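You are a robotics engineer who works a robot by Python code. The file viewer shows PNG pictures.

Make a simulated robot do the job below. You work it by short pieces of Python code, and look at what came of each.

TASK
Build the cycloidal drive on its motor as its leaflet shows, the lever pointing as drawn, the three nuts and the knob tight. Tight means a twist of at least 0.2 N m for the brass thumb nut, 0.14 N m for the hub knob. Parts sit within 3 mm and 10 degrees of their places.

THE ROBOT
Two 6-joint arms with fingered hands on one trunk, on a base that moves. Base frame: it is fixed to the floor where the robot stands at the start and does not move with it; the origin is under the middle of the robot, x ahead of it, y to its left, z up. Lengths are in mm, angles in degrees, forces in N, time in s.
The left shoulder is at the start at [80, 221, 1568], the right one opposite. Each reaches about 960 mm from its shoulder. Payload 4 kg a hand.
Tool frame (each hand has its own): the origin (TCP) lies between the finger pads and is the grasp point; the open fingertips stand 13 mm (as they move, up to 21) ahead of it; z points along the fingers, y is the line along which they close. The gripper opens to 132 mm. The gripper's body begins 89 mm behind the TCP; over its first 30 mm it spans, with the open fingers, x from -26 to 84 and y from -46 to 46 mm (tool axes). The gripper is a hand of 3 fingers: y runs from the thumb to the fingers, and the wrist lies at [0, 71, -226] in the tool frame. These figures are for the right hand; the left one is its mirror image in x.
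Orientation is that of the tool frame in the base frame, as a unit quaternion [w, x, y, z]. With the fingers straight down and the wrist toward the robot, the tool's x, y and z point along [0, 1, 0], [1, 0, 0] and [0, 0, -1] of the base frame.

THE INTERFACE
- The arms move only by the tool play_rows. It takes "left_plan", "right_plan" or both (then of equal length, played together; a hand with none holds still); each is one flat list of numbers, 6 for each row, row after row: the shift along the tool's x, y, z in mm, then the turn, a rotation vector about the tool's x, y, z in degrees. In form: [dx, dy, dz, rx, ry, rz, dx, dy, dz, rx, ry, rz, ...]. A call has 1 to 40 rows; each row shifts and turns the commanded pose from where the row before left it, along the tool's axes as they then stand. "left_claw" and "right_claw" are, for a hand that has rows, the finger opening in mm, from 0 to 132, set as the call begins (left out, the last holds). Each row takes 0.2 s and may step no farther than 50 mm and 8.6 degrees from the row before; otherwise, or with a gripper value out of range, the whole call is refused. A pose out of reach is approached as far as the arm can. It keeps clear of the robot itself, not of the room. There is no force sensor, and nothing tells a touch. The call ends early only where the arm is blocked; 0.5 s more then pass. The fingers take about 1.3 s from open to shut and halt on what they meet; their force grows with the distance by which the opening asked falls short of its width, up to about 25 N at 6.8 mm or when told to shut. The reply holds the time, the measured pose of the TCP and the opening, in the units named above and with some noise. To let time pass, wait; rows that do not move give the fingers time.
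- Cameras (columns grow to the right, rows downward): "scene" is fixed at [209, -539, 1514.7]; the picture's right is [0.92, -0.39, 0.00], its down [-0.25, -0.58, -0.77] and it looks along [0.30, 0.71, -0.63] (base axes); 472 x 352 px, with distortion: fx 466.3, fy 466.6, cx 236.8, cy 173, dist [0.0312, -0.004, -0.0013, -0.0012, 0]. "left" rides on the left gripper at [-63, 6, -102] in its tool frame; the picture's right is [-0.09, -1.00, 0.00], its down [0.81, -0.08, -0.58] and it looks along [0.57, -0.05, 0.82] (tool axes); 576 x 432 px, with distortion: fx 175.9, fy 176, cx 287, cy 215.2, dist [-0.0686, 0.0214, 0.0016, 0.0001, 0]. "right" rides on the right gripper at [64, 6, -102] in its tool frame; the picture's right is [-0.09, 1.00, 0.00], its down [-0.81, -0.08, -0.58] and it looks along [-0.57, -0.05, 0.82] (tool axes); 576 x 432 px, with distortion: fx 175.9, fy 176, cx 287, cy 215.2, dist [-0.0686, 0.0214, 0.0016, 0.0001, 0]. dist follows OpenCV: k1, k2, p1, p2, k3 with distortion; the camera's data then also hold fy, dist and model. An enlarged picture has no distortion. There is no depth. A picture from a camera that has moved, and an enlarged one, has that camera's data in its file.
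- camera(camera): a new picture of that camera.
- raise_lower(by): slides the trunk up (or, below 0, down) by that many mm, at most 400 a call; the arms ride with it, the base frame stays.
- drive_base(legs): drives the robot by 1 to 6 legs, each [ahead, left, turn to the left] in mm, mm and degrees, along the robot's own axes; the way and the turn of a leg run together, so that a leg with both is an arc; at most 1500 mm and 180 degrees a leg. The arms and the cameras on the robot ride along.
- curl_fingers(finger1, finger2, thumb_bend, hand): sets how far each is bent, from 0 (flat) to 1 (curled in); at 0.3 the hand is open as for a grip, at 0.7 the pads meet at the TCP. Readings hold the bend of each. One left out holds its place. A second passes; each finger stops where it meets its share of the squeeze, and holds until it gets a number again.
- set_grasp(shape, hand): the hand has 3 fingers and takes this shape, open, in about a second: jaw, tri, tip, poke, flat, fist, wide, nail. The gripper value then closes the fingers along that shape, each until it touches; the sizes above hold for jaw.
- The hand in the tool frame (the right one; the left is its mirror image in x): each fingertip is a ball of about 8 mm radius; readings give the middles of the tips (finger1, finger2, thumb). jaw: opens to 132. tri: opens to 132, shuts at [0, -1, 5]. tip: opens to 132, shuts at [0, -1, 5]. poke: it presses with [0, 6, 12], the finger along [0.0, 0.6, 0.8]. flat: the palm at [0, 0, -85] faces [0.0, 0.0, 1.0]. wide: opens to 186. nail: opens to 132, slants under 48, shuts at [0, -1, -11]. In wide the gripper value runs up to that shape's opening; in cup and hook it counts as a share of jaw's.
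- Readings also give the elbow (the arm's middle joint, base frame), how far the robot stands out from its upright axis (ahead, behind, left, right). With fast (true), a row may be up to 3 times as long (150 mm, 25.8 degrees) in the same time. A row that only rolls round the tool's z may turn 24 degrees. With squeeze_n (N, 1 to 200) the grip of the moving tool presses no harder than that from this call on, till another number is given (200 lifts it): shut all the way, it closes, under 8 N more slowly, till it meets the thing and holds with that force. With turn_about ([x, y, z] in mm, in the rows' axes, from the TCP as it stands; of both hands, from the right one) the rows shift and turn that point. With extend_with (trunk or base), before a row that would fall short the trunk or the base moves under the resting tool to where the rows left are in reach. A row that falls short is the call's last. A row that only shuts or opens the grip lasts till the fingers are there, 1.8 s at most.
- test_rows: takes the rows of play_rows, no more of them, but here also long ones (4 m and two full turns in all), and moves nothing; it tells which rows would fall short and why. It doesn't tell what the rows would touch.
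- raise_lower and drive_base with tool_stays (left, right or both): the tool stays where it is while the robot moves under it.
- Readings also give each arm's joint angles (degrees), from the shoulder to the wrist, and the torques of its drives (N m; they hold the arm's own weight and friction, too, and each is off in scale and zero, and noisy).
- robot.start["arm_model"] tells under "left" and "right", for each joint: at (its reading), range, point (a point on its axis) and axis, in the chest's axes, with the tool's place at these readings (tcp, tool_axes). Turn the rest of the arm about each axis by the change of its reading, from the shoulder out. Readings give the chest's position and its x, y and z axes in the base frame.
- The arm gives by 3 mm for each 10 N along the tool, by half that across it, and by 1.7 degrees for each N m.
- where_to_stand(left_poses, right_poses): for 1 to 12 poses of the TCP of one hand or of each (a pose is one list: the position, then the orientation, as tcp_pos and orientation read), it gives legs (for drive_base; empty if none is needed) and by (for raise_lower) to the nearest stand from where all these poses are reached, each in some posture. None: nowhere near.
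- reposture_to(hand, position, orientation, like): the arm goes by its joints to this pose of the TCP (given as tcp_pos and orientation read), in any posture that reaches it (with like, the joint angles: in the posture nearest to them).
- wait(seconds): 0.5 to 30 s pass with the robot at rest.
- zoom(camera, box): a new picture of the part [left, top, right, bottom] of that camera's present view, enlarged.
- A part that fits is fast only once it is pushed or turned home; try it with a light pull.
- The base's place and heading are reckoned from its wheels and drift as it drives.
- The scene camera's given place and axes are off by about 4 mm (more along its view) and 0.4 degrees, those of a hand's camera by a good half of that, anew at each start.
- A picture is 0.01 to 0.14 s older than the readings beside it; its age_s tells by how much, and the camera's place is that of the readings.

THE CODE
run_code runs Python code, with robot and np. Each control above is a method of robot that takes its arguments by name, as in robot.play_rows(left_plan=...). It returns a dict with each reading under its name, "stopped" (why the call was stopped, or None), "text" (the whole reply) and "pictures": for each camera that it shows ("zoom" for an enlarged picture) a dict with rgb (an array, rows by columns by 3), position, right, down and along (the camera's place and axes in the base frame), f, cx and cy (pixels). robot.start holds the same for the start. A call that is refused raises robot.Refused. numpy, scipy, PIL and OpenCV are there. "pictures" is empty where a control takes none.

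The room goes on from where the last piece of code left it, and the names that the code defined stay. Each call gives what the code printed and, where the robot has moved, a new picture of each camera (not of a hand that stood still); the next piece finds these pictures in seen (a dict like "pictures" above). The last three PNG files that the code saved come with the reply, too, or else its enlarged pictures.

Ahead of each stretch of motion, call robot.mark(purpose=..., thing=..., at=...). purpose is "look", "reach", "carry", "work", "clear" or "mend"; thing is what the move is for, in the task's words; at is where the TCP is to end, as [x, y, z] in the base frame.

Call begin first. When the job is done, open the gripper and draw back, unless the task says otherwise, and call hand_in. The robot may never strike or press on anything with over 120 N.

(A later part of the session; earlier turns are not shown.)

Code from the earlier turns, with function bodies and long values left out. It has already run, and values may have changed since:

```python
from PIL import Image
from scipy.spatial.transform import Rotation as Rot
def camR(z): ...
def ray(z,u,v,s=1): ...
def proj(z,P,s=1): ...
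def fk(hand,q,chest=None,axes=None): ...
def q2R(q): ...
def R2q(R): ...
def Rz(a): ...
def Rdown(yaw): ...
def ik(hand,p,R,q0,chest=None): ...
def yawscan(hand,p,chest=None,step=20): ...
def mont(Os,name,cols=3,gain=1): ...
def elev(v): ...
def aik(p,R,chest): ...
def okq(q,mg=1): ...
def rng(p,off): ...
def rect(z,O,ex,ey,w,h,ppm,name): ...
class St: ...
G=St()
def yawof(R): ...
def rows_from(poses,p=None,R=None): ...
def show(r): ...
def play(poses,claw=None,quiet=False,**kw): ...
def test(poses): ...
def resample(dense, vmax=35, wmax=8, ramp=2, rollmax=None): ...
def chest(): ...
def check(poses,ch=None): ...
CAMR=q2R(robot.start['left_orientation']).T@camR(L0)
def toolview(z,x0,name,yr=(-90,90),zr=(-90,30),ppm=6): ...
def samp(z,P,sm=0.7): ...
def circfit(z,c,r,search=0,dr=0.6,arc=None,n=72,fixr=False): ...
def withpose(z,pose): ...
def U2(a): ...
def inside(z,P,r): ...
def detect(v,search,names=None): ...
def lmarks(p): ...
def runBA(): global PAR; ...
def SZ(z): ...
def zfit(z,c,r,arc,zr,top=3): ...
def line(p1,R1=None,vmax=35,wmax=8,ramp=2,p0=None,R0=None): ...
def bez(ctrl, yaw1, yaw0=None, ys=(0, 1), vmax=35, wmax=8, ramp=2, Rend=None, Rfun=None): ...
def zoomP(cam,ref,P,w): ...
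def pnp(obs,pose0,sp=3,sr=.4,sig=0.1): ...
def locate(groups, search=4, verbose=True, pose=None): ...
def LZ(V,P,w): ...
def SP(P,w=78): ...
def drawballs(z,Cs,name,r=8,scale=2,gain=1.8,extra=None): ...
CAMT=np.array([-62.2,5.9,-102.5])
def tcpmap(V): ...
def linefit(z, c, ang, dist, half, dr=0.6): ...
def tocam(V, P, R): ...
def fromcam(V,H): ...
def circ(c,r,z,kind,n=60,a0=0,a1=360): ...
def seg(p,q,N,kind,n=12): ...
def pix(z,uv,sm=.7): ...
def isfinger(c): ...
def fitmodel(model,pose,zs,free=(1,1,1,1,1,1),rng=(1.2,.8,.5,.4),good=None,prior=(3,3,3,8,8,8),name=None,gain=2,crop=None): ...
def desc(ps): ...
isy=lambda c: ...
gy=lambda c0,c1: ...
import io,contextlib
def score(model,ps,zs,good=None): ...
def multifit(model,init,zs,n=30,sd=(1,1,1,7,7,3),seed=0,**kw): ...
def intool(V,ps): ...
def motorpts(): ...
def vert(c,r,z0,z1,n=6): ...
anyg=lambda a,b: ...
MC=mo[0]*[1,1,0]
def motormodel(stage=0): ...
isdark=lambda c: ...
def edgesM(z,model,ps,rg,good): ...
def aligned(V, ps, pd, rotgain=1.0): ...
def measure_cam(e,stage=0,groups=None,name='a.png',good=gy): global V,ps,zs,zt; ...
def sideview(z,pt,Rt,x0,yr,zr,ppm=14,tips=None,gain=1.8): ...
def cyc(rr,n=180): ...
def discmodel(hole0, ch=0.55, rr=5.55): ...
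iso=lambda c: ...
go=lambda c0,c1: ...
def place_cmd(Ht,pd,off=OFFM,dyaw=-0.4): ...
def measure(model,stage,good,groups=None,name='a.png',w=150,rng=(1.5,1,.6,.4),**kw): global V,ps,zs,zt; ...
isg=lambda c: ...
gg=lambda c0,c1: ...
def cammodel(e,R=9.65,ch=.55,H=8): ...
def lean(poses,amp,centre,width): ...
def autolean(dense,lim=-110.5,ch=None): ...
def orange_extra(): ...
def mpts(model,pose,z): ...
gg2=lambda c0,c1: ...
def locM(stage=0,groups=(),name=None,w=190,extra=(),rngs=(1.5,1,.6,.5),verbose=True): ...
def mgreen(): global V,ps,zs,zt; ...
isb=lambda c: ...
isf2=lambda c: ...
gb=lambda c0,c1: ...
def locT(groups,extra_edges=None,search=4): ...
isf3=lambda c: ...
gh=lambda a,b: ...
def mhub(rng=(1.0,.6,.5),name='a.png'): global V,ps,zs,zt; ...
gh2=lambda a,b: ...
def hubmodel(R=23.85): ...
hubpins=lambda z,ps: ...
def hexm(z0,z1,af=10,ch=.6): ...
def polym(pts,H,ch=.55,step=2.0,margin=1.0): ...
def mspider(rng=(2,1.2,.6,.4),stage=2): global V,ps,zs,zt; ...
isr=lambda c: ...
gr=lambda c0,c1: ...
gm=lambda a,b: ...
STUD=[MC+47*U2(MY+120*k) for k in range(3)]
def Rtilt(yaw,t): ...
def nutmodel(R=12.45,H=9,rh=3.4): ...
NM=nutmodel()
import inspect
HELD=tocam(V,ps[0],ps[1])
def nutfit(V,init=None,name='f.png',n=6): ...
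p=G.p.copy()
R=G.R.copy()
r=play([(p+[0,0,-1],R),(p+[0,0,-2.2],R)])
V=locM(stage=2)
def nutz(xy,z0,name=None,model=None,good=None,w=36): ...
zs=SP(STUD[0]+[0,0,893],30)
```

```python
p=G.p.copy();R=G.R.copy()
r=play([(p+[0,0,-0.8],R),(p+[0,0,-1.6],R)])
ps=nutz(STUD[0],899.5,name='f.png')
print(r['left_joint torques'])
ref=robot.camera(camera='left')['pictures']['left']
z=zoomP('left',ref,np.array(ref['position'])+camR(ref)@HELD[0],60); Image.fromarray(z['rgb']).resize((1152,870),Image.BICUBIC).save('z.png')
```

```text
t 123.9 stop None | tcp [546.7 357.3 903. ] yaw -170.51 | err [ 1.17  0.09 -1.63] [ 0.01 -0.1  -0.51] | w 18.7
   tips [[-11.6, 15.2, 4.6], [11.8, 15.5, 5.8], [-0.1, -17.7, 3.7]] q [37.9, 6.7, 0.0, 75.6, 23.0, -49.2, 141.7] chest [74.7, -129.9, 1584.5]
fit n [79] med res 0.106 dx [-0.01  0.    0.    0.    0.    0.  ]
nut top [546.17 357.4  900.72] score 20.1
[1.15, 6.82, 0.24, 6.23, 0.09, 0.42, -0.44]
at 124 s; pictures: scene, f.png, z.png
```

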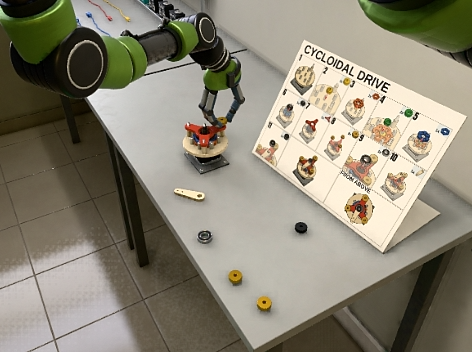

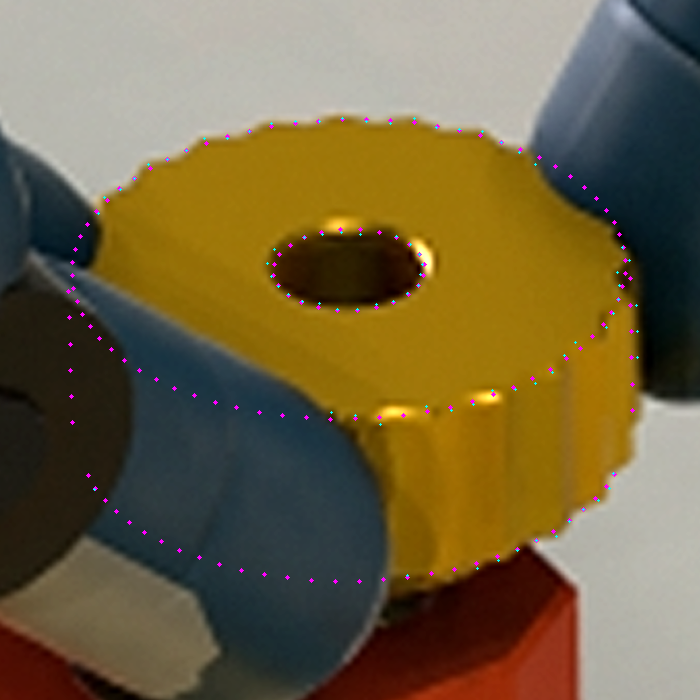

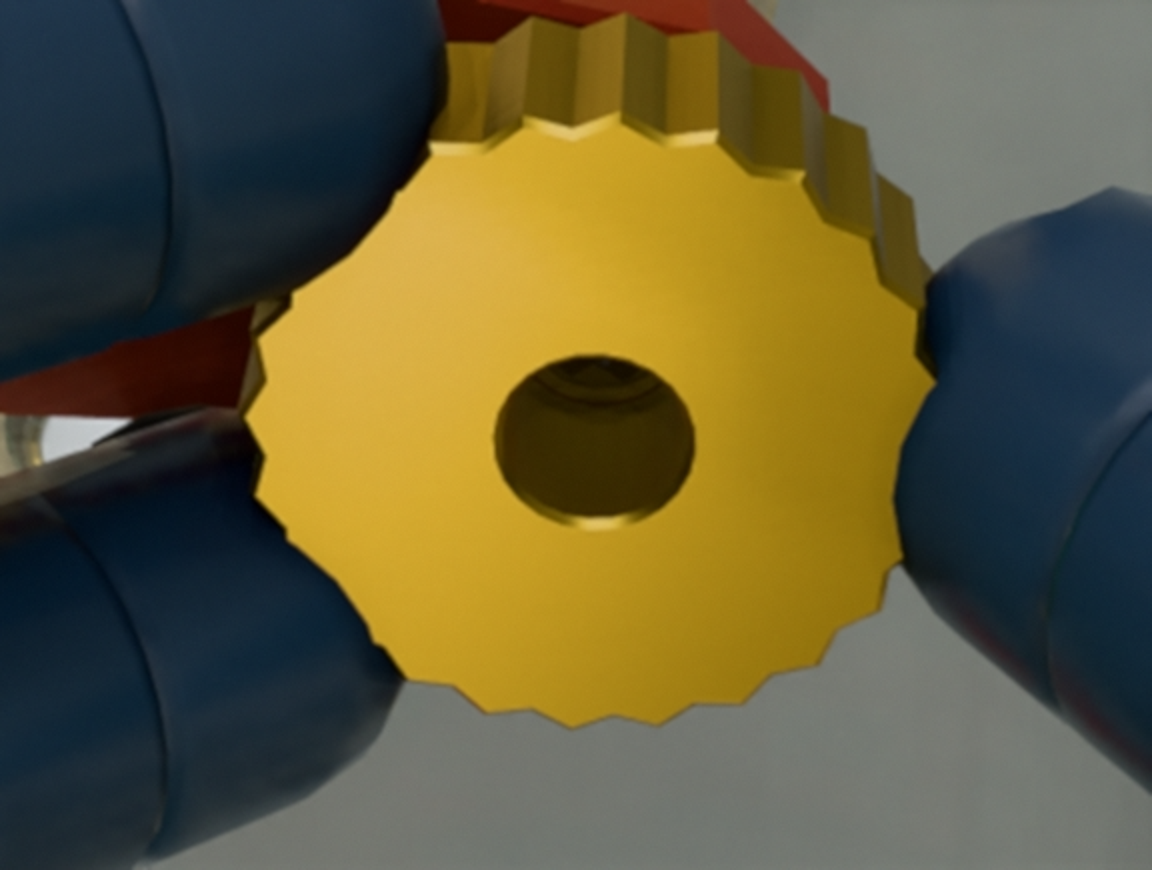

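```python
pt=np.array([547.7,357.3,903.3]); Rt=Rz(-0.5)@G.R
zs=SP(np.array([525,352,903.]),44); Image.fromarray(zs['rgb']).resize((1416,1053),Image.BICUBIC).save('zs.png')
refp=withpose(ref,(pt+Rt@CAMT,Rt@CAMR))
zk=withpose(zoomP('left',refp,pt+Rt@[-18,32,-8],96),(pt+Rt@CAMT,Rt@CAMR)); Image.fromarray(zk['rgb']).resize((1152,870),Image.BICUBIC).save('z.png')
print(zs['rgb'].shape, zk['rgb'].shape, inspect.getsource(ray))
```

```text
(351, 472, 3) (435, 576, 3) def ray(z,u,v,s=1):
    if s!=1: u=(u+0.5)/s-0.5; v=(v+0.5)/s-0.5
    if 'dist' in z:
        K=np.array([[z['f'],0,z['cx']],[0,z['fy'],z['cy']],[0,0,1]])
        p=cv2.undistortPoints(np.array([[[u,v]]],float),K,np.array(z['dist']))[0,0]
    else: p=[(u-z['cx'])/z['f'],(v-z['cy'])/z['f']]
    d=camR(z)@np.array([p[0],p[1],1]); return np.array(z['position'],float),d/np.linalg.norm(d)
at 124 s; pictures: zs.png, z.png
```

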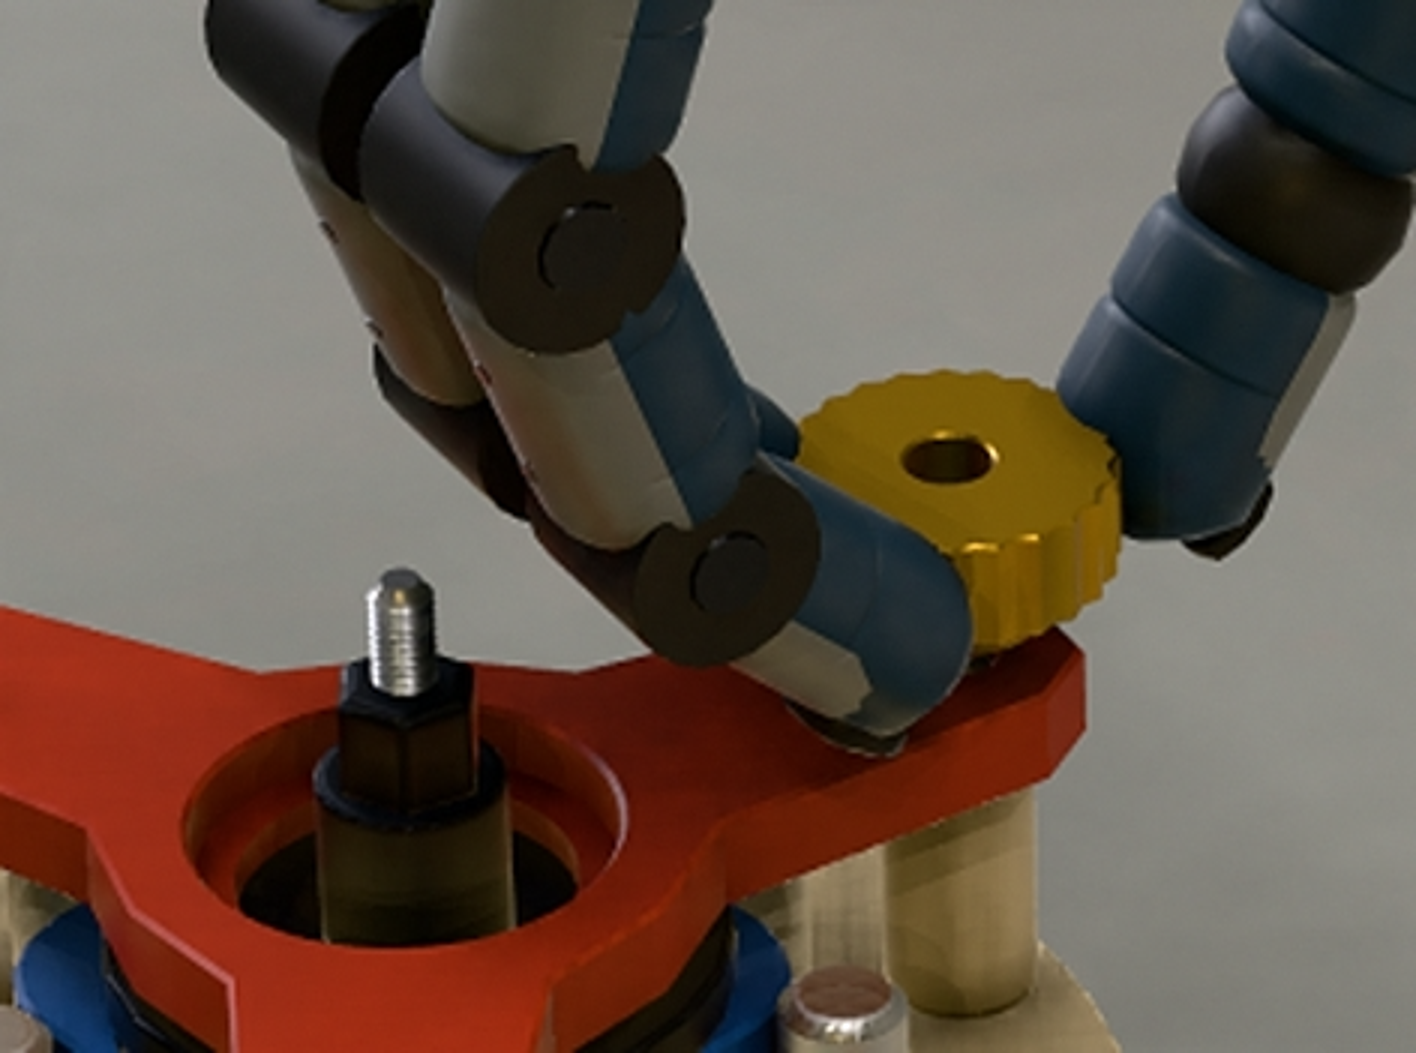

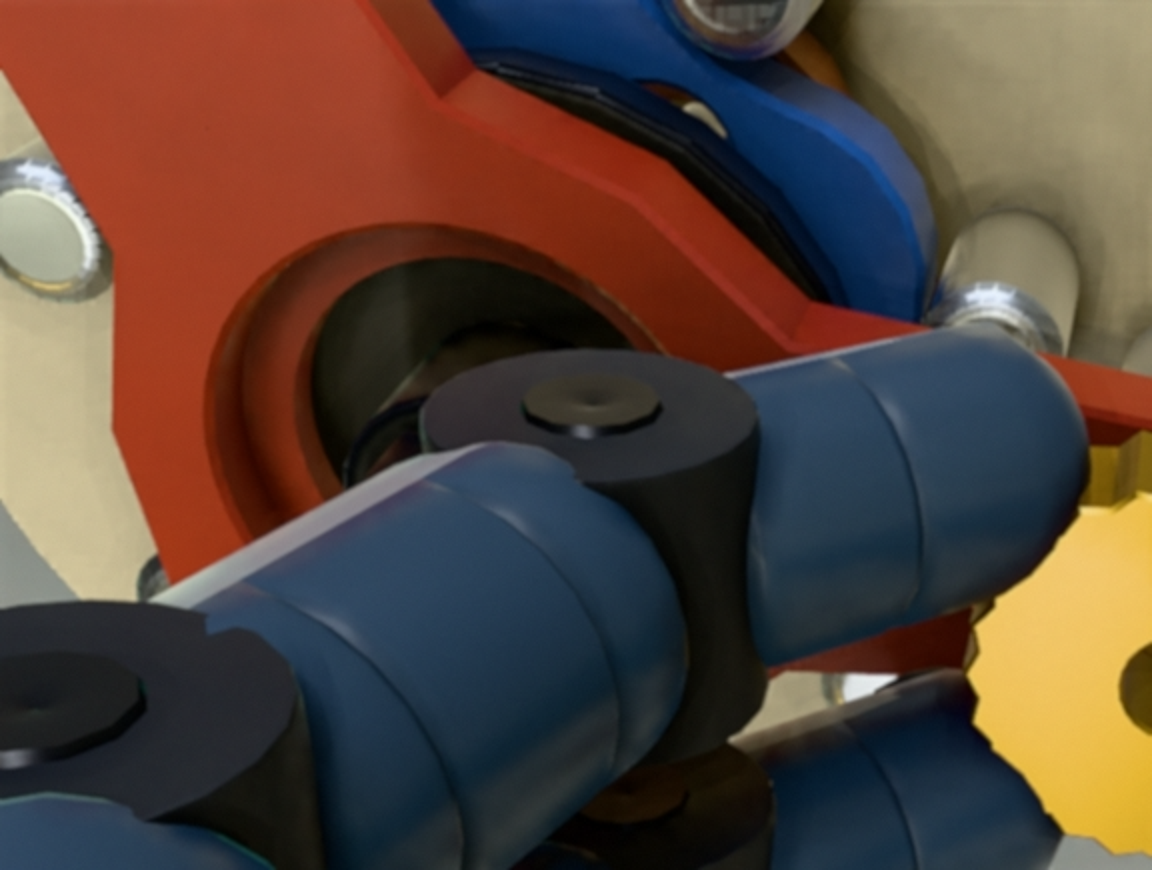

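```python
def onplane(z,u,v,s,x):
    o,d=ray(z,u,v,s); o=Rt.T@(o-pt); d=Rt.T@d; return o+d*(x-o[0])/d[0]
for x in (20,21,22):
    print(x,'scene DIP',onplane(zs,731,573,3,x),'PIP',onplane(zs,584,247,3,x),'| left DIP',onplane(zk,591,402,2,-x),'PIP',onplane(zk,35,705,2,-x))
print(onplane(zs,700,665,3,20.5),onplane(zs,636,600,3,20.5),onplane(zs,650,645,3,20.5), 'nail',onplane(zs,885,755,3,16))
print('hub stud in tool',Rt.T@(MC+[.49,-.3,904.8]-pt))
```

```text
20 scene DIP [20.   32.12 -7.92] PIP [ 20.    43.98 -39.25] | left DIP [-20.    31.89  -7.37] PIP [-20.    44.62 -38.25]
21 scene DIP [21.   32.69 -8.65] PIP [ 21.    44.54 -39.95] | left DIP [-21.    31.28  -9.63] PIP [-21.    43.71 -39.77]
22 scene DIP [22.   33.27 -9.38] PIP [ 22.    45.1  -40.64] | left DIP [-22.    30.66 -11.88] PIP [-22.    42.79 -41.29]
[20.5  35.12 -1.19] [20.5  40.43 -8.53] [20.5  39.31 -4.28] nail [16.   16.69 15.27]
hub stud in tool [-1.67 48.12 -0.33]
at 124 s; pictures: none, as the robot has not moved
```

```python
print(G.last["left joints allow a turn about the tool's z of"])
AX=np.array([-0.3,1.3,3.0])
def prof(total,wmax,ramp=(0.25,0.55,0.85)):
    # step sizes with a soft start and stop
    s=np.sign(total);T=abs(total);up=[wmax*k for k in ramp]
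    n=max(0,int(np.ceil((T-2*sum(up))/wmax)))
    st=np.array(up+[wmax]*n+up[::-1]); return s*st*T/st.sum()
def stroke(A,psi0,psi1,z0,z1,wmax=16,ax=AX,zf=None,ramp=(0.25,0.55,0.85)):
    ps=psi0+np.cumsum(prof(psi1-psi0,wmax,ramp)); out=[]
    for a in ps:
        u=(a-psi0)/(psi1-psi0); R=Rdown(a); z=z0+(z1-z0)*u if zf is None else zf(a)
        Aa=A(a) if callable(A) else np.array(A[:2])
        p=np.r_[Aa-(R@ax)[:2],z]; out.append((p,R))
    return out
A0=(G.p+G.R@AX)[:2]; print(A0,G.p)
S=stroke(A0,190,-125,G.p[2],G.p[2]-0.9)
print(check(S)); print(rows_from(S).round(2))
```

```text
[330.0, -20.0]
[544.12 357.27] [545.53 357.21 904.63]
23 rows; q min [  26.    6.    0.   31.  -41. -106. -146.] max [ 42.  35.   0.  75.  41. -46. 136.] jump 15.0
True
[[ 0.08  0.1   0.01  1.4   0.07  3.88]
 [ 0.19  0.06  0.02  0.    0.    8.53]
 [ 0.29  0.1   0.04  0.    0.   13.19]
 [ 0.34  0.13  0.04  0.    0.   15.52]
 [ 0.34  0.13  0.04  0.    0.   15.52]
 [ 0.34  0.13  0.04  0.    0.   15.52]
 [ 0.34  0.13  0.04  0.    0.   15.52]
 [ 0.34  0.13  0.04  0.    0.   15.52]
 [ 0.34  0.13  0.04  0.    0.   15.52]
 [ 0.34  0.13  0.04  0.    0.   15.52]
 [ 0.34  0.13  0.04  0.    0.   15.52]
 [ 0.34  0.13  0.04  0.    0.   15.52]
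 [ 0.34  0.13  0.04  0.    0.   15.52]
 [ 0.34  0.13  0.04  0.    0.   15.52]
 [ 0.34  0.13  0.04  0.    0.   15.52]
 [ 0.34  0.13  0.04  0.    0.   15.52]
 [ 0.34  0.13  0.04  0.    0.   15.52]
 [ 0.34  0.13  0.04  0.    0.   15.52]
 [ 0.34  0.13  0.04  0.    0.   15.52]
 [ 0.34  0.13  0.04  0.    0.   15.52]
 [ 0.29  0.1   0.04  0.    0.   13.19]
 [ 0.19  0.06  0.02  0.    0.    8.53]
 [ 0.09  0.02  0.01  0.    0.    3.88]]
at 124 s; pictures: none, as the robot has not moved
```

```python
robot.mark(purpose='work',thing='brass thumb nut',at=[546,357,902])
S=stroke(A0,190,20,G.p[2],G.p[2]-0.4,wmax=16)
try:
    r=play(S)
except robot.Refused as e:
    print('refused',e)
ps=nutz(STUD[0],900.3,name='f.png')
print(G.last['left_joint torques'])
zs=SP(STUD[0]+[0,0,893],40); Image.fromarray(zs['rgb']).resize((944,702),Image.BICUBIC).save('zs.png')
```

```text
t 127.1 stop None | tcp [543.6 356.2 903.6] yaw 19.79 | err [ 0.8  -0.91 -0.63] [-0.22  0.29 -0.21] | w 18.8
   tips [[-11.6, 15.2, 4.6], [11.4, 14.6, 3.6], [-0.1, -17.7, 3.7]] q [32.5, 33.1, 0.0, 35.4, -8.4, -107.8, -12.3] chest [74.8, -129.5, 1584.4]
fit n [85] med res 0.090 dx [-0.01  0.    0.01  0.    0.    0.  ]
nut top [546.09 357.4  900.25] score 20.9
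[-0.29, 12.65, -0.11, 5.5, 0.22, 0.39, -0.39]
at 127 s; pictures: scene, left, f.png, zs.png
```

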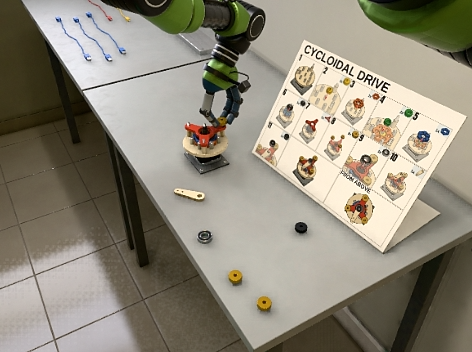

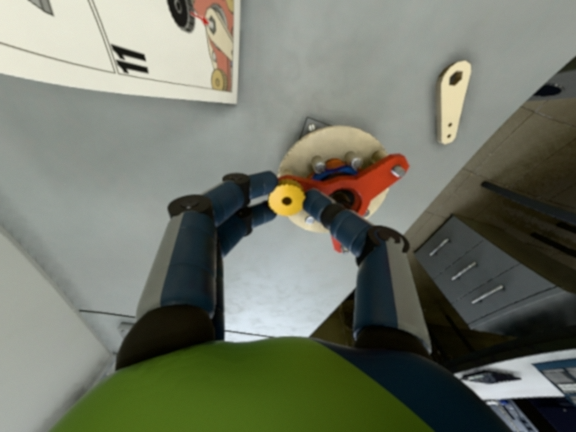

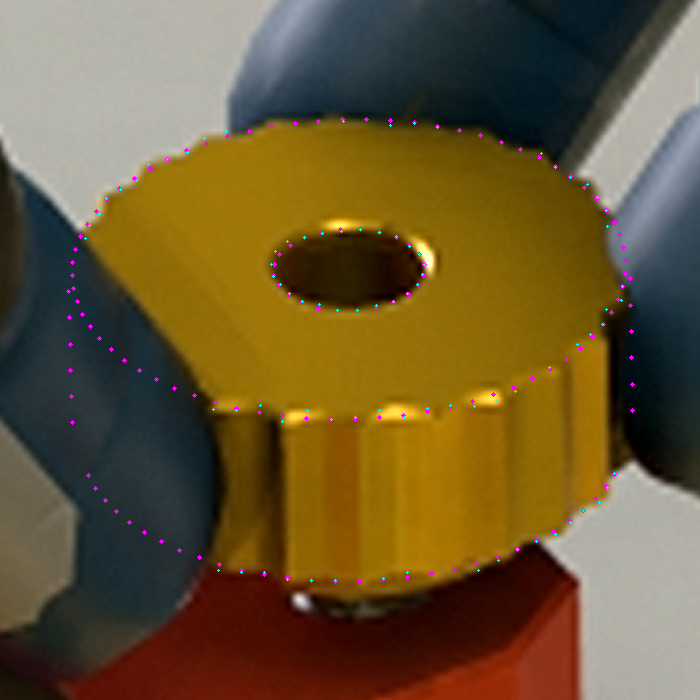

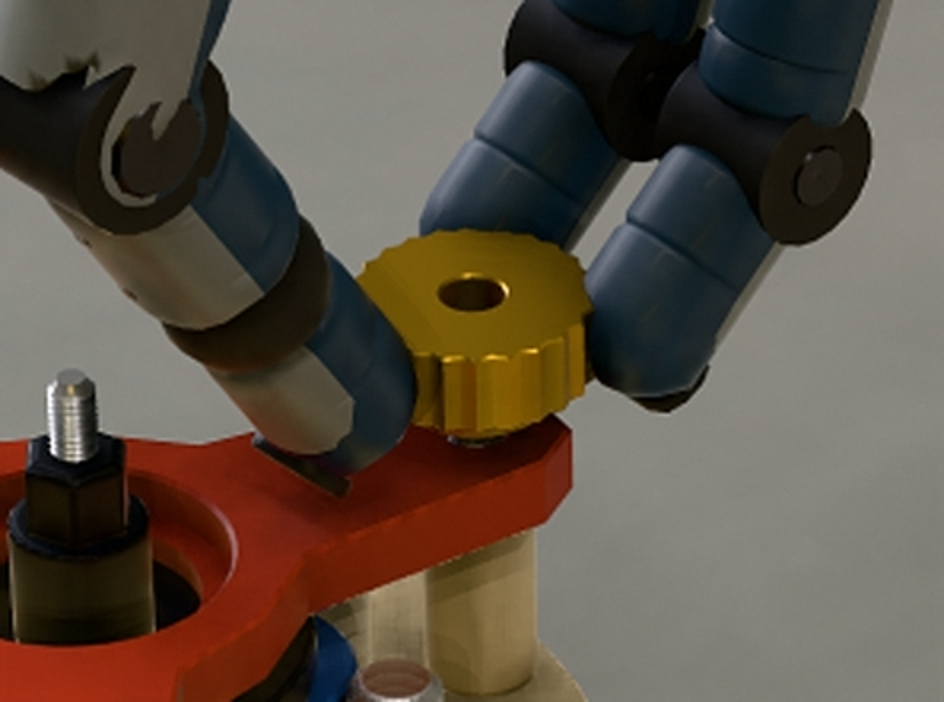

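```python
def nutintool(zt_=3.0,name=None):
    # the nut's top centre in the tool frame from the hand camera alone
    ref=robot.camera(camera='left')['pictures']['left']
    Rt=G.R; pt=G.p; pose=(pt+Rt@CAMT,Rt@CAMR); c=pt+Rt@[0,1,zt_]
    z=withpose(zoomP('left',withpose(ref,pose),c,72),pose)
    best=None
    for dx in (-2,0,2):
      for dy in (-2,0,2):
        with contextlib.redirect_stdout(io.StringIO()):
            try: p=fitmodel(NM,(c+Rt@[dx,dy,0],np.eye(3)),[z],free=(1,1,1,0,0,0),good=gy,prior=(5,5,3,1,1,1))
            except Exception: continue
        s=score(NM,p,[z],gy)
        if best is None or s>best[0]: best=(s,p)
    with contextlib.redirect_stdout(io.StringIO()):
        p=fitmodel(NM,best[1],[z],free=(1,1,1,0,0,0),good=gy,rng=(.4,),name=name)
    t=Rt.T@(p[0]-pt); print('nut in tool',t.round(2),'score %.1f'%best[0]); return t
nutintool()
S=stroke(A0,20,-135,G.p[2],G.p[2]-0.45,wmax=17)
print(check(S))
r=play(S)
ps=nutz(STUD[0],899.8,name='f.png'); nutintool(name='g.png')
print(G.last['left_joint torques'],G.last["left joints allow a turn about the tool's z of"])
```

```text
nut in tool [-0.96  0.25  2.11] score 23.9
12 rows; q min [  26.    6.    0.   33.  -41. -106. -161.] max [ 32.  34.   0.  76. -11. -43. -15.] jump 18.0
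True
t 130.0 stop None | tcp [545.9 357.6 903.5] yaw -135.18 | err [ 0.64 -0.38 -0.28] [-0.15 -0.06 -0.18] | w 18.3
   tips [[-11.6, 15.2, 4.6], [11.4, 14.6, 3.6], [-0.1, -17.7, 3.7]] q [32.6, 5.1, 0.0, 77.2, -11.3, -43.4, -162.2] chest [76.7, -130.1, 1583.9]
fit n [39] med res 0.133 dx [-0.01  0.   -0.01  0.    0.    0.  ]
nut top [546.38 357.4  895.73] score 12.1
nut in tool [-0.89  0.63  2.6 ] score 23.3
[1.19, 6.33, 0.37, 6.29, -0.49, -0.02, -0.49] [0.0, -340.0]
at 130 s; pictures: scene, left, f.png, g.png
```

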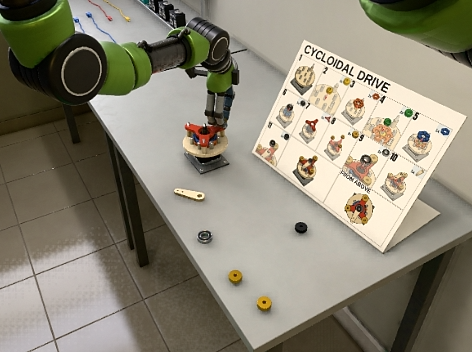

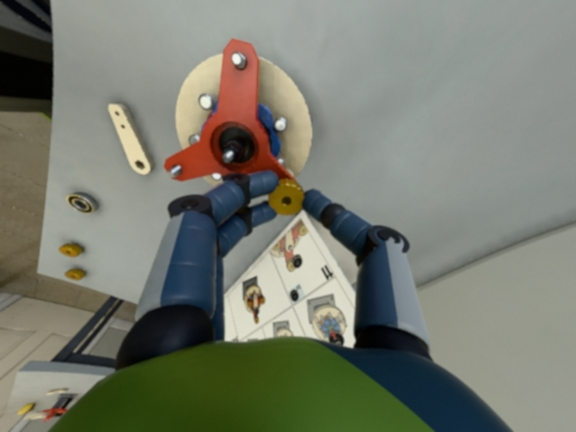

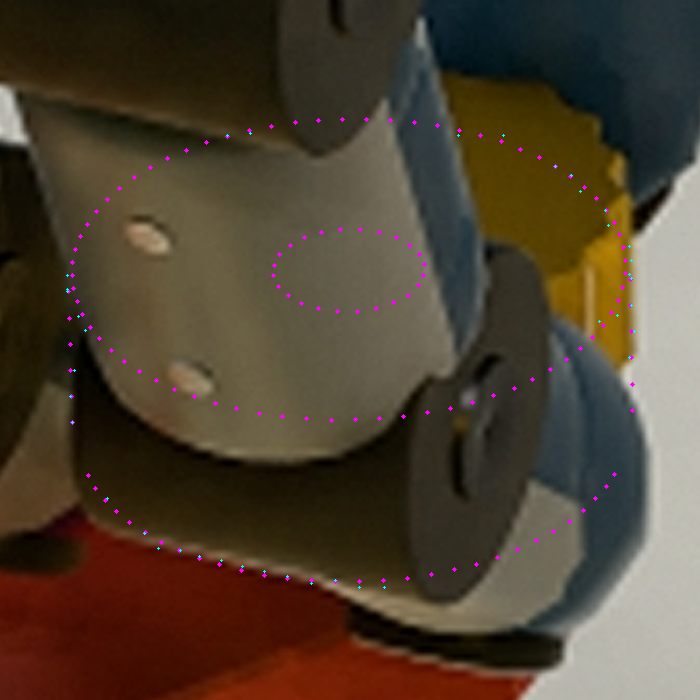

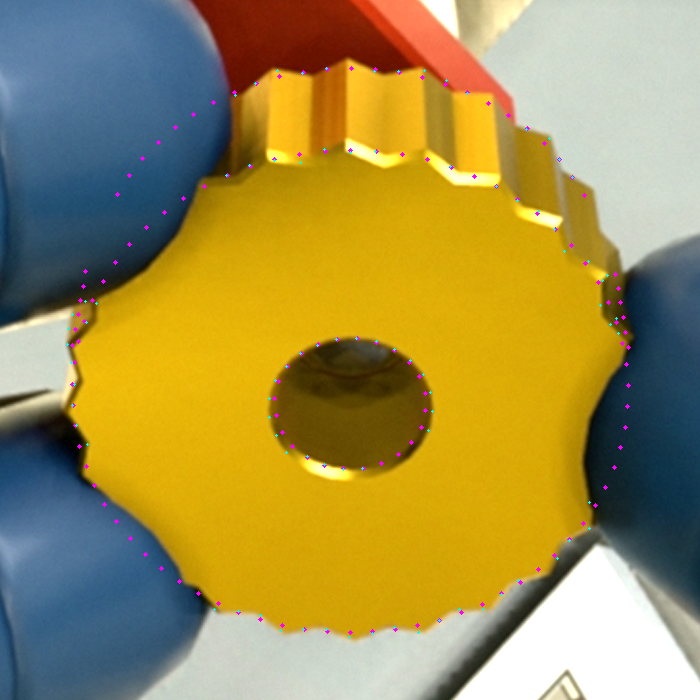

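```python
AX=np.array([-0.5,1.0,3.0])
def rewind(A,psi0,psi1,zhi,zend,claw=27,wmax=22):
    z0=G.p[2]
    def zf(a):
        u=np.clip((a-psi0)/25,0,1); return z0+(zhi-z0)*u
    S=stroke(A,psi0,psi1,z0,zhi,wmax=wmax,zf=zf,ax=AX,ramp=(0.2,0.5,0.8))
    p,R=S[-1]; S[-1]=(p+[0,0,(zend-zhi)*.3],R)
    S=[(G.p.copy(),G.R.copy())]+S+[(np.r_[p[:2],zend],R)]
    return S
S=rewind(A0,-135,205,910.2,906.2)
print(check(S)); print(np.abs(rows_from(S)).max(0))
r=play(S,claw=27)
ps=nutz(STUD[0],899.8,name='f.png'); nutintool(4,name='g.png')
```

```text
21 rows; q min [  26.    5.    0.   36.  -40. -109. -162.] max [ 43.  33.   0.  78.  40. -43. 165.] jump 21.0
True
[ 0.4   0.27  2.8   0.    0.   21.25]
Traceback (most recent call last):
  File "code119", line 12, in <module>
    r=play(S,claw=27)
  File "code17", line 21, in play
    r=robot.play_rows(**a); G.last=r
Refused: row 3 steps farther than a row can; nothing moved
at 130 s; pictures: scene
```

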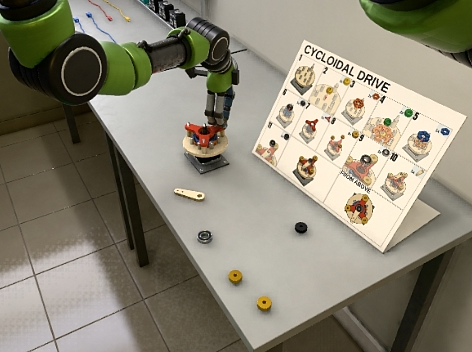

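```python
def rewind(A,psi0,psi1,zhi,zend,wmax=22,ax=None):
    ax=AX if ax is None else ax
    z0=G.p[2]; T=psi1-psi0; mid=T-2*(3+8+15); n=int(np.ceil(mid/wmax))
    st=[3,8,15]+[mid/n]*n+[15,8,3]; ps=psi0+np.cumsum(st)
    zs=[z0+(zhi-z0)*.5]+[zhi]*(len(st)-2)+[zhi+(zend-zhi)*.4]
    S=[(np.r_[np.array(A[:2])-(Rdown(a)@ax)[:2],z],Rdown(a)) for a,z in zip(ps,zs)]
    return [(G.p.copy(),G.R.copy())]+S+[(np.r_[S[-1][0][:2],zend],S[-1][1])]
S=rewind(A0,-135,205,910.2,906.2)
print(check(S)); print(rows_from(S).round(2)[[0,1,2,3,4,-4,-3,-2,-1]])
r=play(S,claw=27)
ps=nutz(STUD[0],899.8,name='f.png'); nutintool(4,name='g.png')
```

```text
22 rows; q min [  26.    5.    0.   35.  -41. -109. -162.] max [ 43.  33.   0.  78.  41. -43. 165.] jump 22.0
True
[[  0.     0.     0.     0.     0.     0.  ]
 [  0.15   0.28  -3.21   0.     0.    -3.  ]
 [ -0.14  -0.06  -3.21   0.     0.    -8.  ]
 [ -0.28  -0.1    0.     0.     0.   -15.  ]
 [ -0.38  -0.11   0.     0.     0.   -20.57]
 [ -0.28  -0.1    0.     0.     0.   -15.  ]
 [ -0.14  -0.06   0.     0.     0.    -8.  ]
 [ -0.05  -0.02   1.6    0.     0.    -3.  ]
 [  0.     0.     2.4    0.     0.     0.  ]]
t 135.4 stop None | tcp [545.7 355.8 904.8] yaw -155.25 | err [ 0.46 -1.44 -1.4 ] [-0.06 -0.1  -0.25] | w 27.8
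   tips [[-12.4, 21.0, 5.0], [11.8, 20.6, 5.1], [0.2, -22.6, 4.2]] q [35.9, 4.8, 0.0, 77.7, 10.5, -43.4, 164.0] chest [75.6, -130.7, 1584.1]
fit n [88] med res 0.112 dx [0.   0.   0.01 0.   0.   0.  ]
nut top [546.23 357.4  899.83] score 22.1
nut in tool [-1.05  0.17  3.96] score 31.0
at 135 s; pictures: scene, left, f.png, g.png
```

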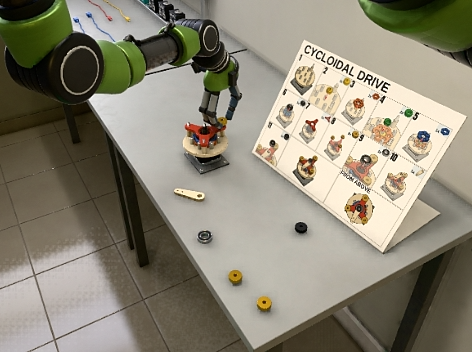

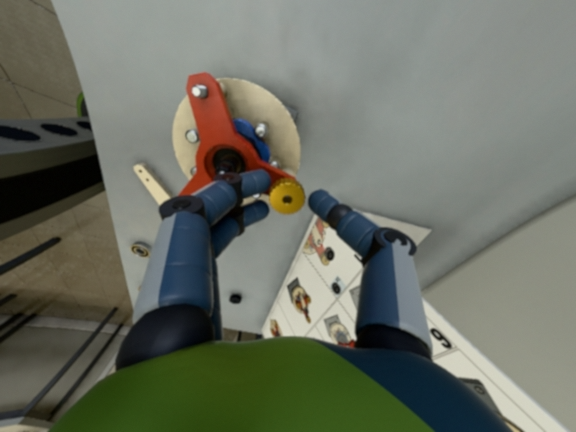

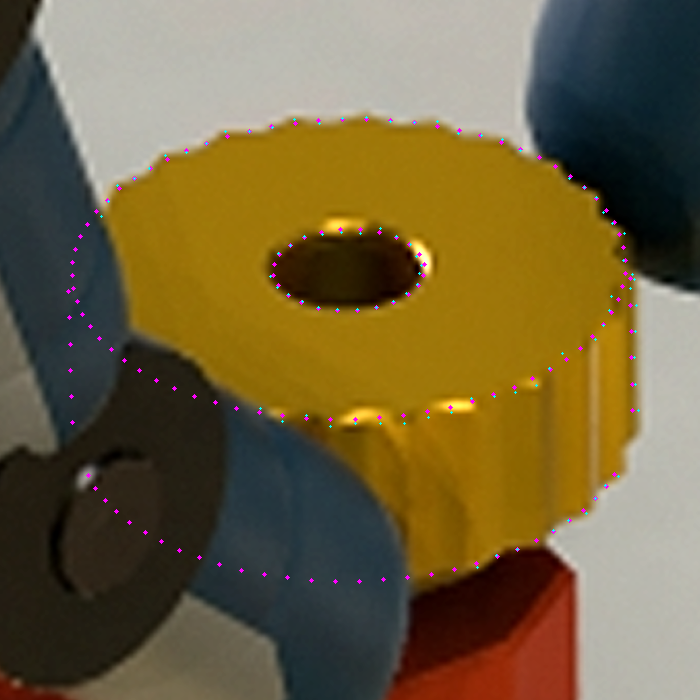

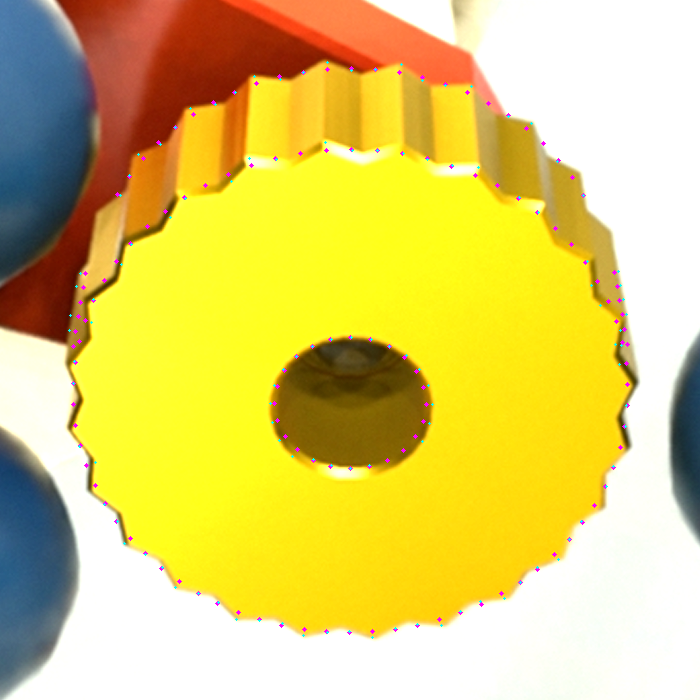

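```python
def rundown(A,psi0,psi1,sq=14,wmax=18):
    S=[(G.p.copy(),G.R.copy())]*2+stroke(A,psi0,psi1,G.p[2],G.p[2]+(psi1-psi0)/360,wmax=wmax,ax=AX)
    return play(S,claw=0,squeeze_n=sq)
r=rundown(A0,205,-135); print(r['left_joint torques']); nutintool(4)
r=play(rewind(A0,-135,205,909.8,905.3),claw=27)
ps=nutz(STUD[0],898.9,name='f.png'); nutintool(4)
```

```text
t 141.0 stop None | tcp [546.8 357.  903.5] yaw -135.18 | err [ 1.61 -0.62 -1.76] [ 0.    0.   -0.18] | w 19.7
   tips [[-12.0, 17.4, 5.3], [11.3, 14.7, 3.6], [-0.3, -15.8, 2.7]] q [32.4, 5.0, 0.0, 77.4, -11.5, -43.6, -161.9] chest [76.0, -130.4, 1584.0]
[1.11, 8.27, 0.43, 6.31, -0.3, 0.36, -0.45]
nut in tool [-1.29  0.96  4.11] score 21.7
t 146.4 stop None | tcp [547.5 358.2 905. ] yaw -155.35 | err [ 2.26  0.96 -0.3 ] [-0.19  0.12 -0.35] | w 28.4
   tips [[-11.2, 20.8, 4.8], [11.6, 21.5, 5.4], [-0.2, -22.4, 3.6]] q [35.9, 5.1, 0.0, 77.7, 10.7, -43.9, 163.7] chest [75.8, -130.5, 1584.1]
fit n [85] med res 0.117 dx [0.02 0.   0.   0.   0.   0.  ]
nut top [546.35 357.4  898.91] score 21.5
nut in tool [-1.52  1.42  5.33] score 28.4
at 146 s; pictures: scene, f.png
```

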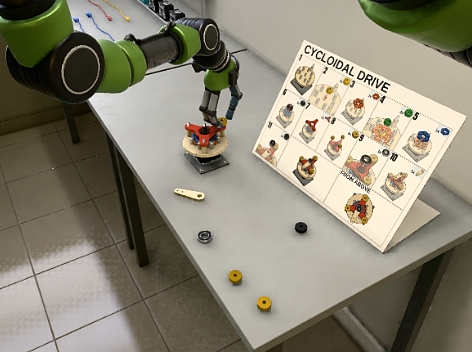

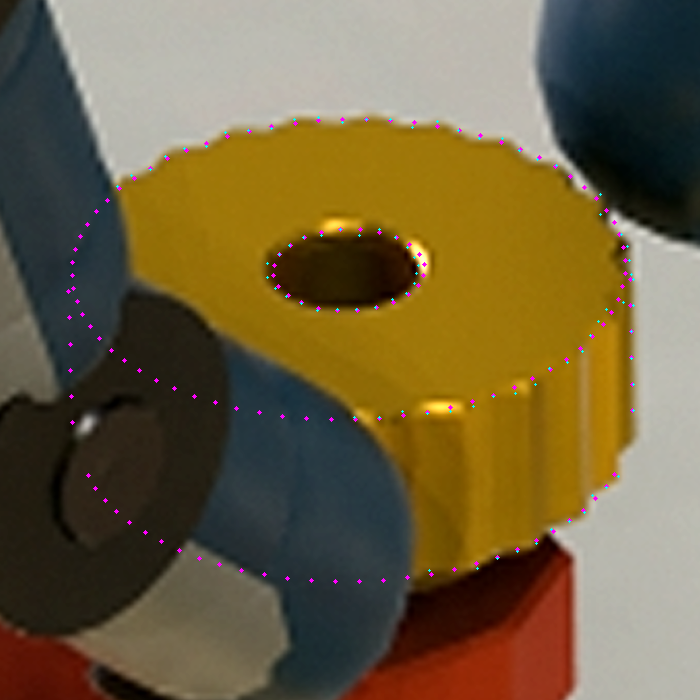

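```python
def rundown(A,psi0,psi1,sq=14,wmax=18,dz=0):
    p=G.p+[0,0,dz]
    S=[(p,G.R.copy())]*2+stroke(A,psi0,psi1,p[2],p[2]+(psi1-psi0)/360,wmax=wmax,ax=AX)
    return play(S,claw=0,squeeze_n=sq)
r=rundown(A0,205,-135,dz=-0.6); print(r['left_joint torques']); nutintool(4)
r=play(rewind(A0,-135,203,909.3,903.6),claw=27)
ps=nutz(STUD[0],898.0,name='f.png'); nutintool(4)
zs=SP(STUD[0]+[-10,0,893],44); Image.fromarray(zs['rgb']).resize((944,702),Image.BICUBIC).save('zs.png')
print(r['left_joint torques'])
```

```text
t 152.2 stop None | tcp [545.8 358.2 903.2] yaw -135.43 | err [ 0.61  0.58 -0.56] [ 0.04  0.11 -0.43] | w 19.8
   tips [[-12.0, 15.4, 3.7], [12.1, 16.4, 4.9], [0.6, -16.8, 3.0]] q [32.5, 5.0, 0.0, 77.5, -11.3, -43.4, -162.5] chest [76.0, -128.8, 1584.6]
[0.42, 6.66, 0.15, 5.87, 0.37, 0.03, -0.17]
nut in tool [0.09 1.49 5.03] score 22.6
t 157.6 stop None | tcp [545.8 356.6 904.5] yaw -157.57 | err [ 0.56 -0.6   0.9 ] [-0.06 -0.1  -0.57] | w 28.1
   tips [[-11.5, 20.7, 5.1], [12.1, 21.1, 4.1], [-0.6, -22.7, 3.4]] q [36.3, 5.0, 0.0, 77.5, 12.9, -43.8, 160.1] chest [75.0, -130.2, 1584.2]
fit n [86] med res 0.114 dx [ 0.01  0.   -0.    0.    0.    0.  ]
nut top [546.43 357.4  897.9 ] score 22.9
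nut in tool [-0.45  0.75  5.67] score 30.8
[1.02, 7.77, 0.05, 6.65, 0.22, 0.62, -0.34]
at 158 s; pictures: scene, f.png, zs.png
```

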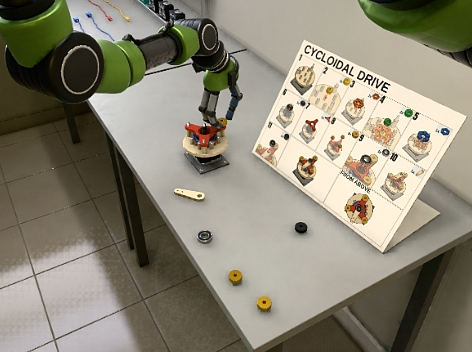

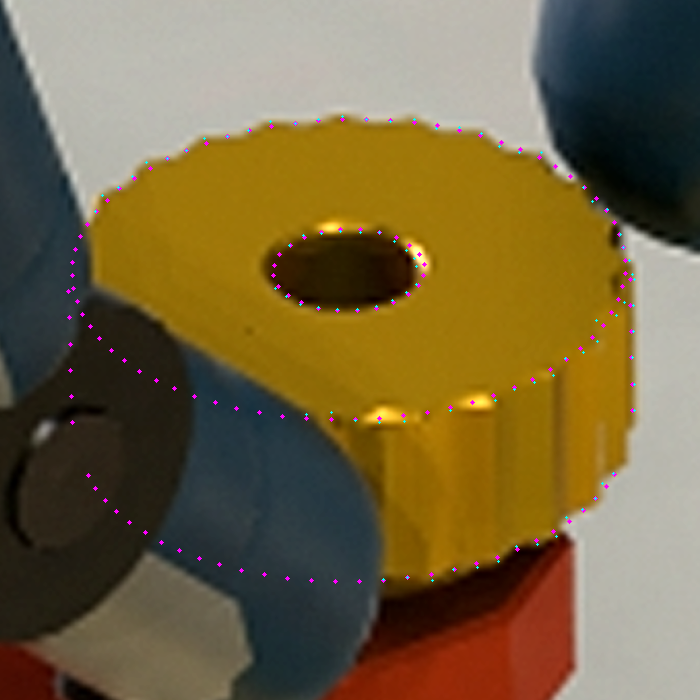

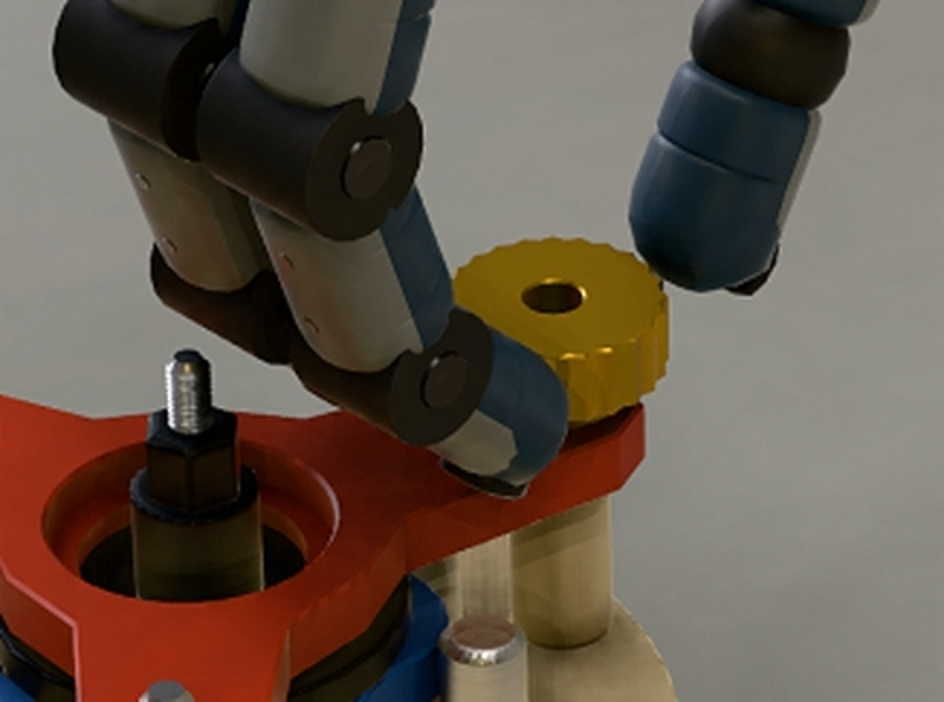

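```python
def knurl(t,R_=12.45,name=None,N=None,isin=None,arc=(-55,55)):
    # phase of the knurl in the tool frame, from the outline on the side away from the camera
    ref=robot.camera(camera='left')['pictures']['left']
    Rt=G.R; pt=G.p; pose=(pt+Rt@CAMT,Rt@CAMR); c=pt+Rt@t
    z=withpose(zoomP('left',withpose(ref,pose),c,60),pose)
    a=np.radians(np.arange(arc[0],arc[1],.5)); rr=np.arange(R_-1.6,R_+1.6,.04)
    P=np.stack([t[0]+rr[None]*np.cos(a)[:,None],t[1]+rr[None]*np.sin(a)[:,None],t[2]+0*rr[None]*a[:,None]],-1)
    uv=proj(z,(pt+P.reshape(-1,3)@Rt.T)).reshape(len(a),len(rr),2)
    v=pix(z,uv); g=np.linalg.norm(np.gradient(v,axis=1),axis=-1); e=rr[g.argmax(1)]
    e=e-np.polyval(np.polyfit(a,e,3),a); e=np.clip(e,-.5,.5)
    Ns=np.arange(14,40) if N is None else [N]
    F=[(e*np.exp(1j*n*a)).mean() for n in Ns]; k=int(np.argmax(np.abs(F)))
    ph=np.degrees(np.angle(F[k]))/Ns[k]
    print('teeth',Ns[k],'amp %.2f'%(2*abs(F[k])),'phase %.2f'%ph); return ph
t=nutintool(5); knurl(t); knurl(t,N=24)
for i in range(3):
    c=robot.camera(camera='left'); print([k for k in c.keys()][:8], c.get('left_joint torques'))
```

```text
nut in tool [-0.39  0.83  5.7 ] score 31.0
teeth 24 amp 0.27 phase -1.98
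teeth 24 amp 0.27 phase -1.97
['stopped', 'text', 'taken', 'pictures'] None
['stopped', 'text', 'taken', 'pictures'] None
['stopped', 'text', 'taken', 'pictures'] None
at 158 s; pictures: 612_zoom.png, 614_zoom.png, 616_zoom.png
```

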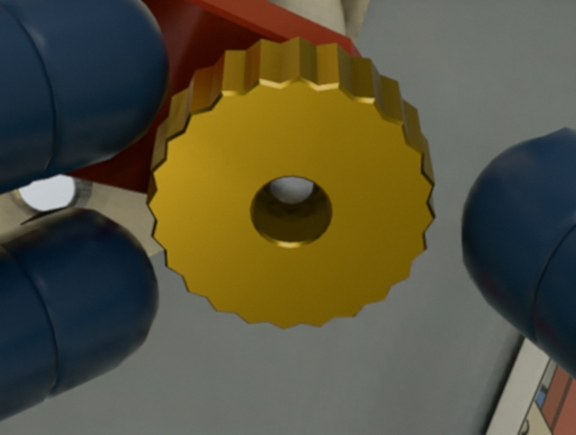

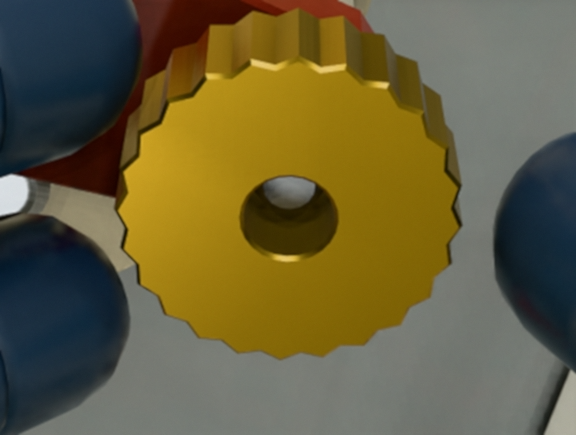

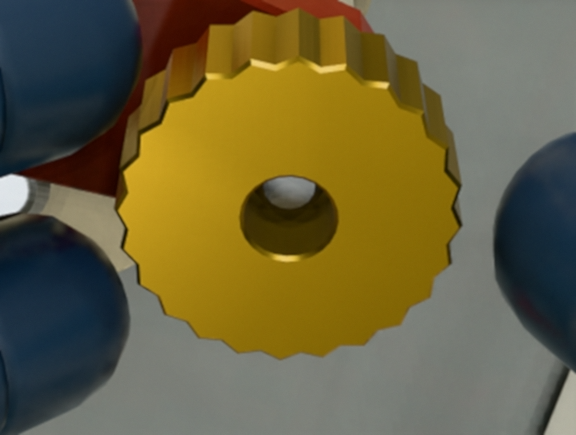

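```python
def tq(r):
    R=q2R(r['left_orientation']); return 'tq %s yawerr %.2f'%(r['left_joint torques'][4:],np.degrees(Rot.from_matrix(R@G.R.T).as_rotvec())[2])
r=play([(G.p+[0,0,-1.5],G.R)]); t=nutintool(4); 
r=rundown(A0,203,15,sq=25,wmax=17); print(tq(r)); t=nutintool(4,name='g.png'); knurl(t,N=24,arc=(-50,25))
ps=nutz(STUD[0],897.4,name='f.png')
zs=SP(STUD[0]+[-5,0,890],30); Image.fromarray(zs['rgb']).resize((944,702),Image.BICUBIC).save('zs.png')
```

```text
t 158.1 stop None | tcp [546.6 358.3 903.3] yaw -157.57 | err [1.36 1.1  1.2 ] [-0.16 -0.03 -0.57] | w 28.1
   tips [[-11.5, 20.7, 5.1], [12.1, 21.1, 4.1], [-0.6, -22.7, 3.4]] q [36.4, 5.1, 0.0, 77.3, 13.0, -43.7, 160.0] chest [75.1, -130.1, 1584.2]
nut in tool [-0.23  0.59  4.47] score 30.8
t 162.5 stop None | tcp [543.3 355.3 902.6] yaw 14.22 | err [ 0.27 -2.19  1.02] [-0.34  0.12 -0.78] | w 18.2
   tips [[-11.7, 14.8, 4.4], [11.9, 15.2, 5.1], [0.0, -16.7, 2.9]] q [31.8, 32.4, 0.0, 36.6, -11.4, -107.5, -17.2] chest [75.4, -130.1, 1584.2]
tq [-0.56, 0.03, -0.12] yawerr -0.78
nut in tool [0.1  0.28 4.12] score 20.1
teeth 24 amp 0.26 phase -3.44
fit n [75] med res 0.067 dx [0. 0. 0. 0. 0. 0.]
nut top [546.04 357.4  897.5 ] score 18.7
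at 162 s; pictures: scene, left, g.png, f.png, zs.png
```

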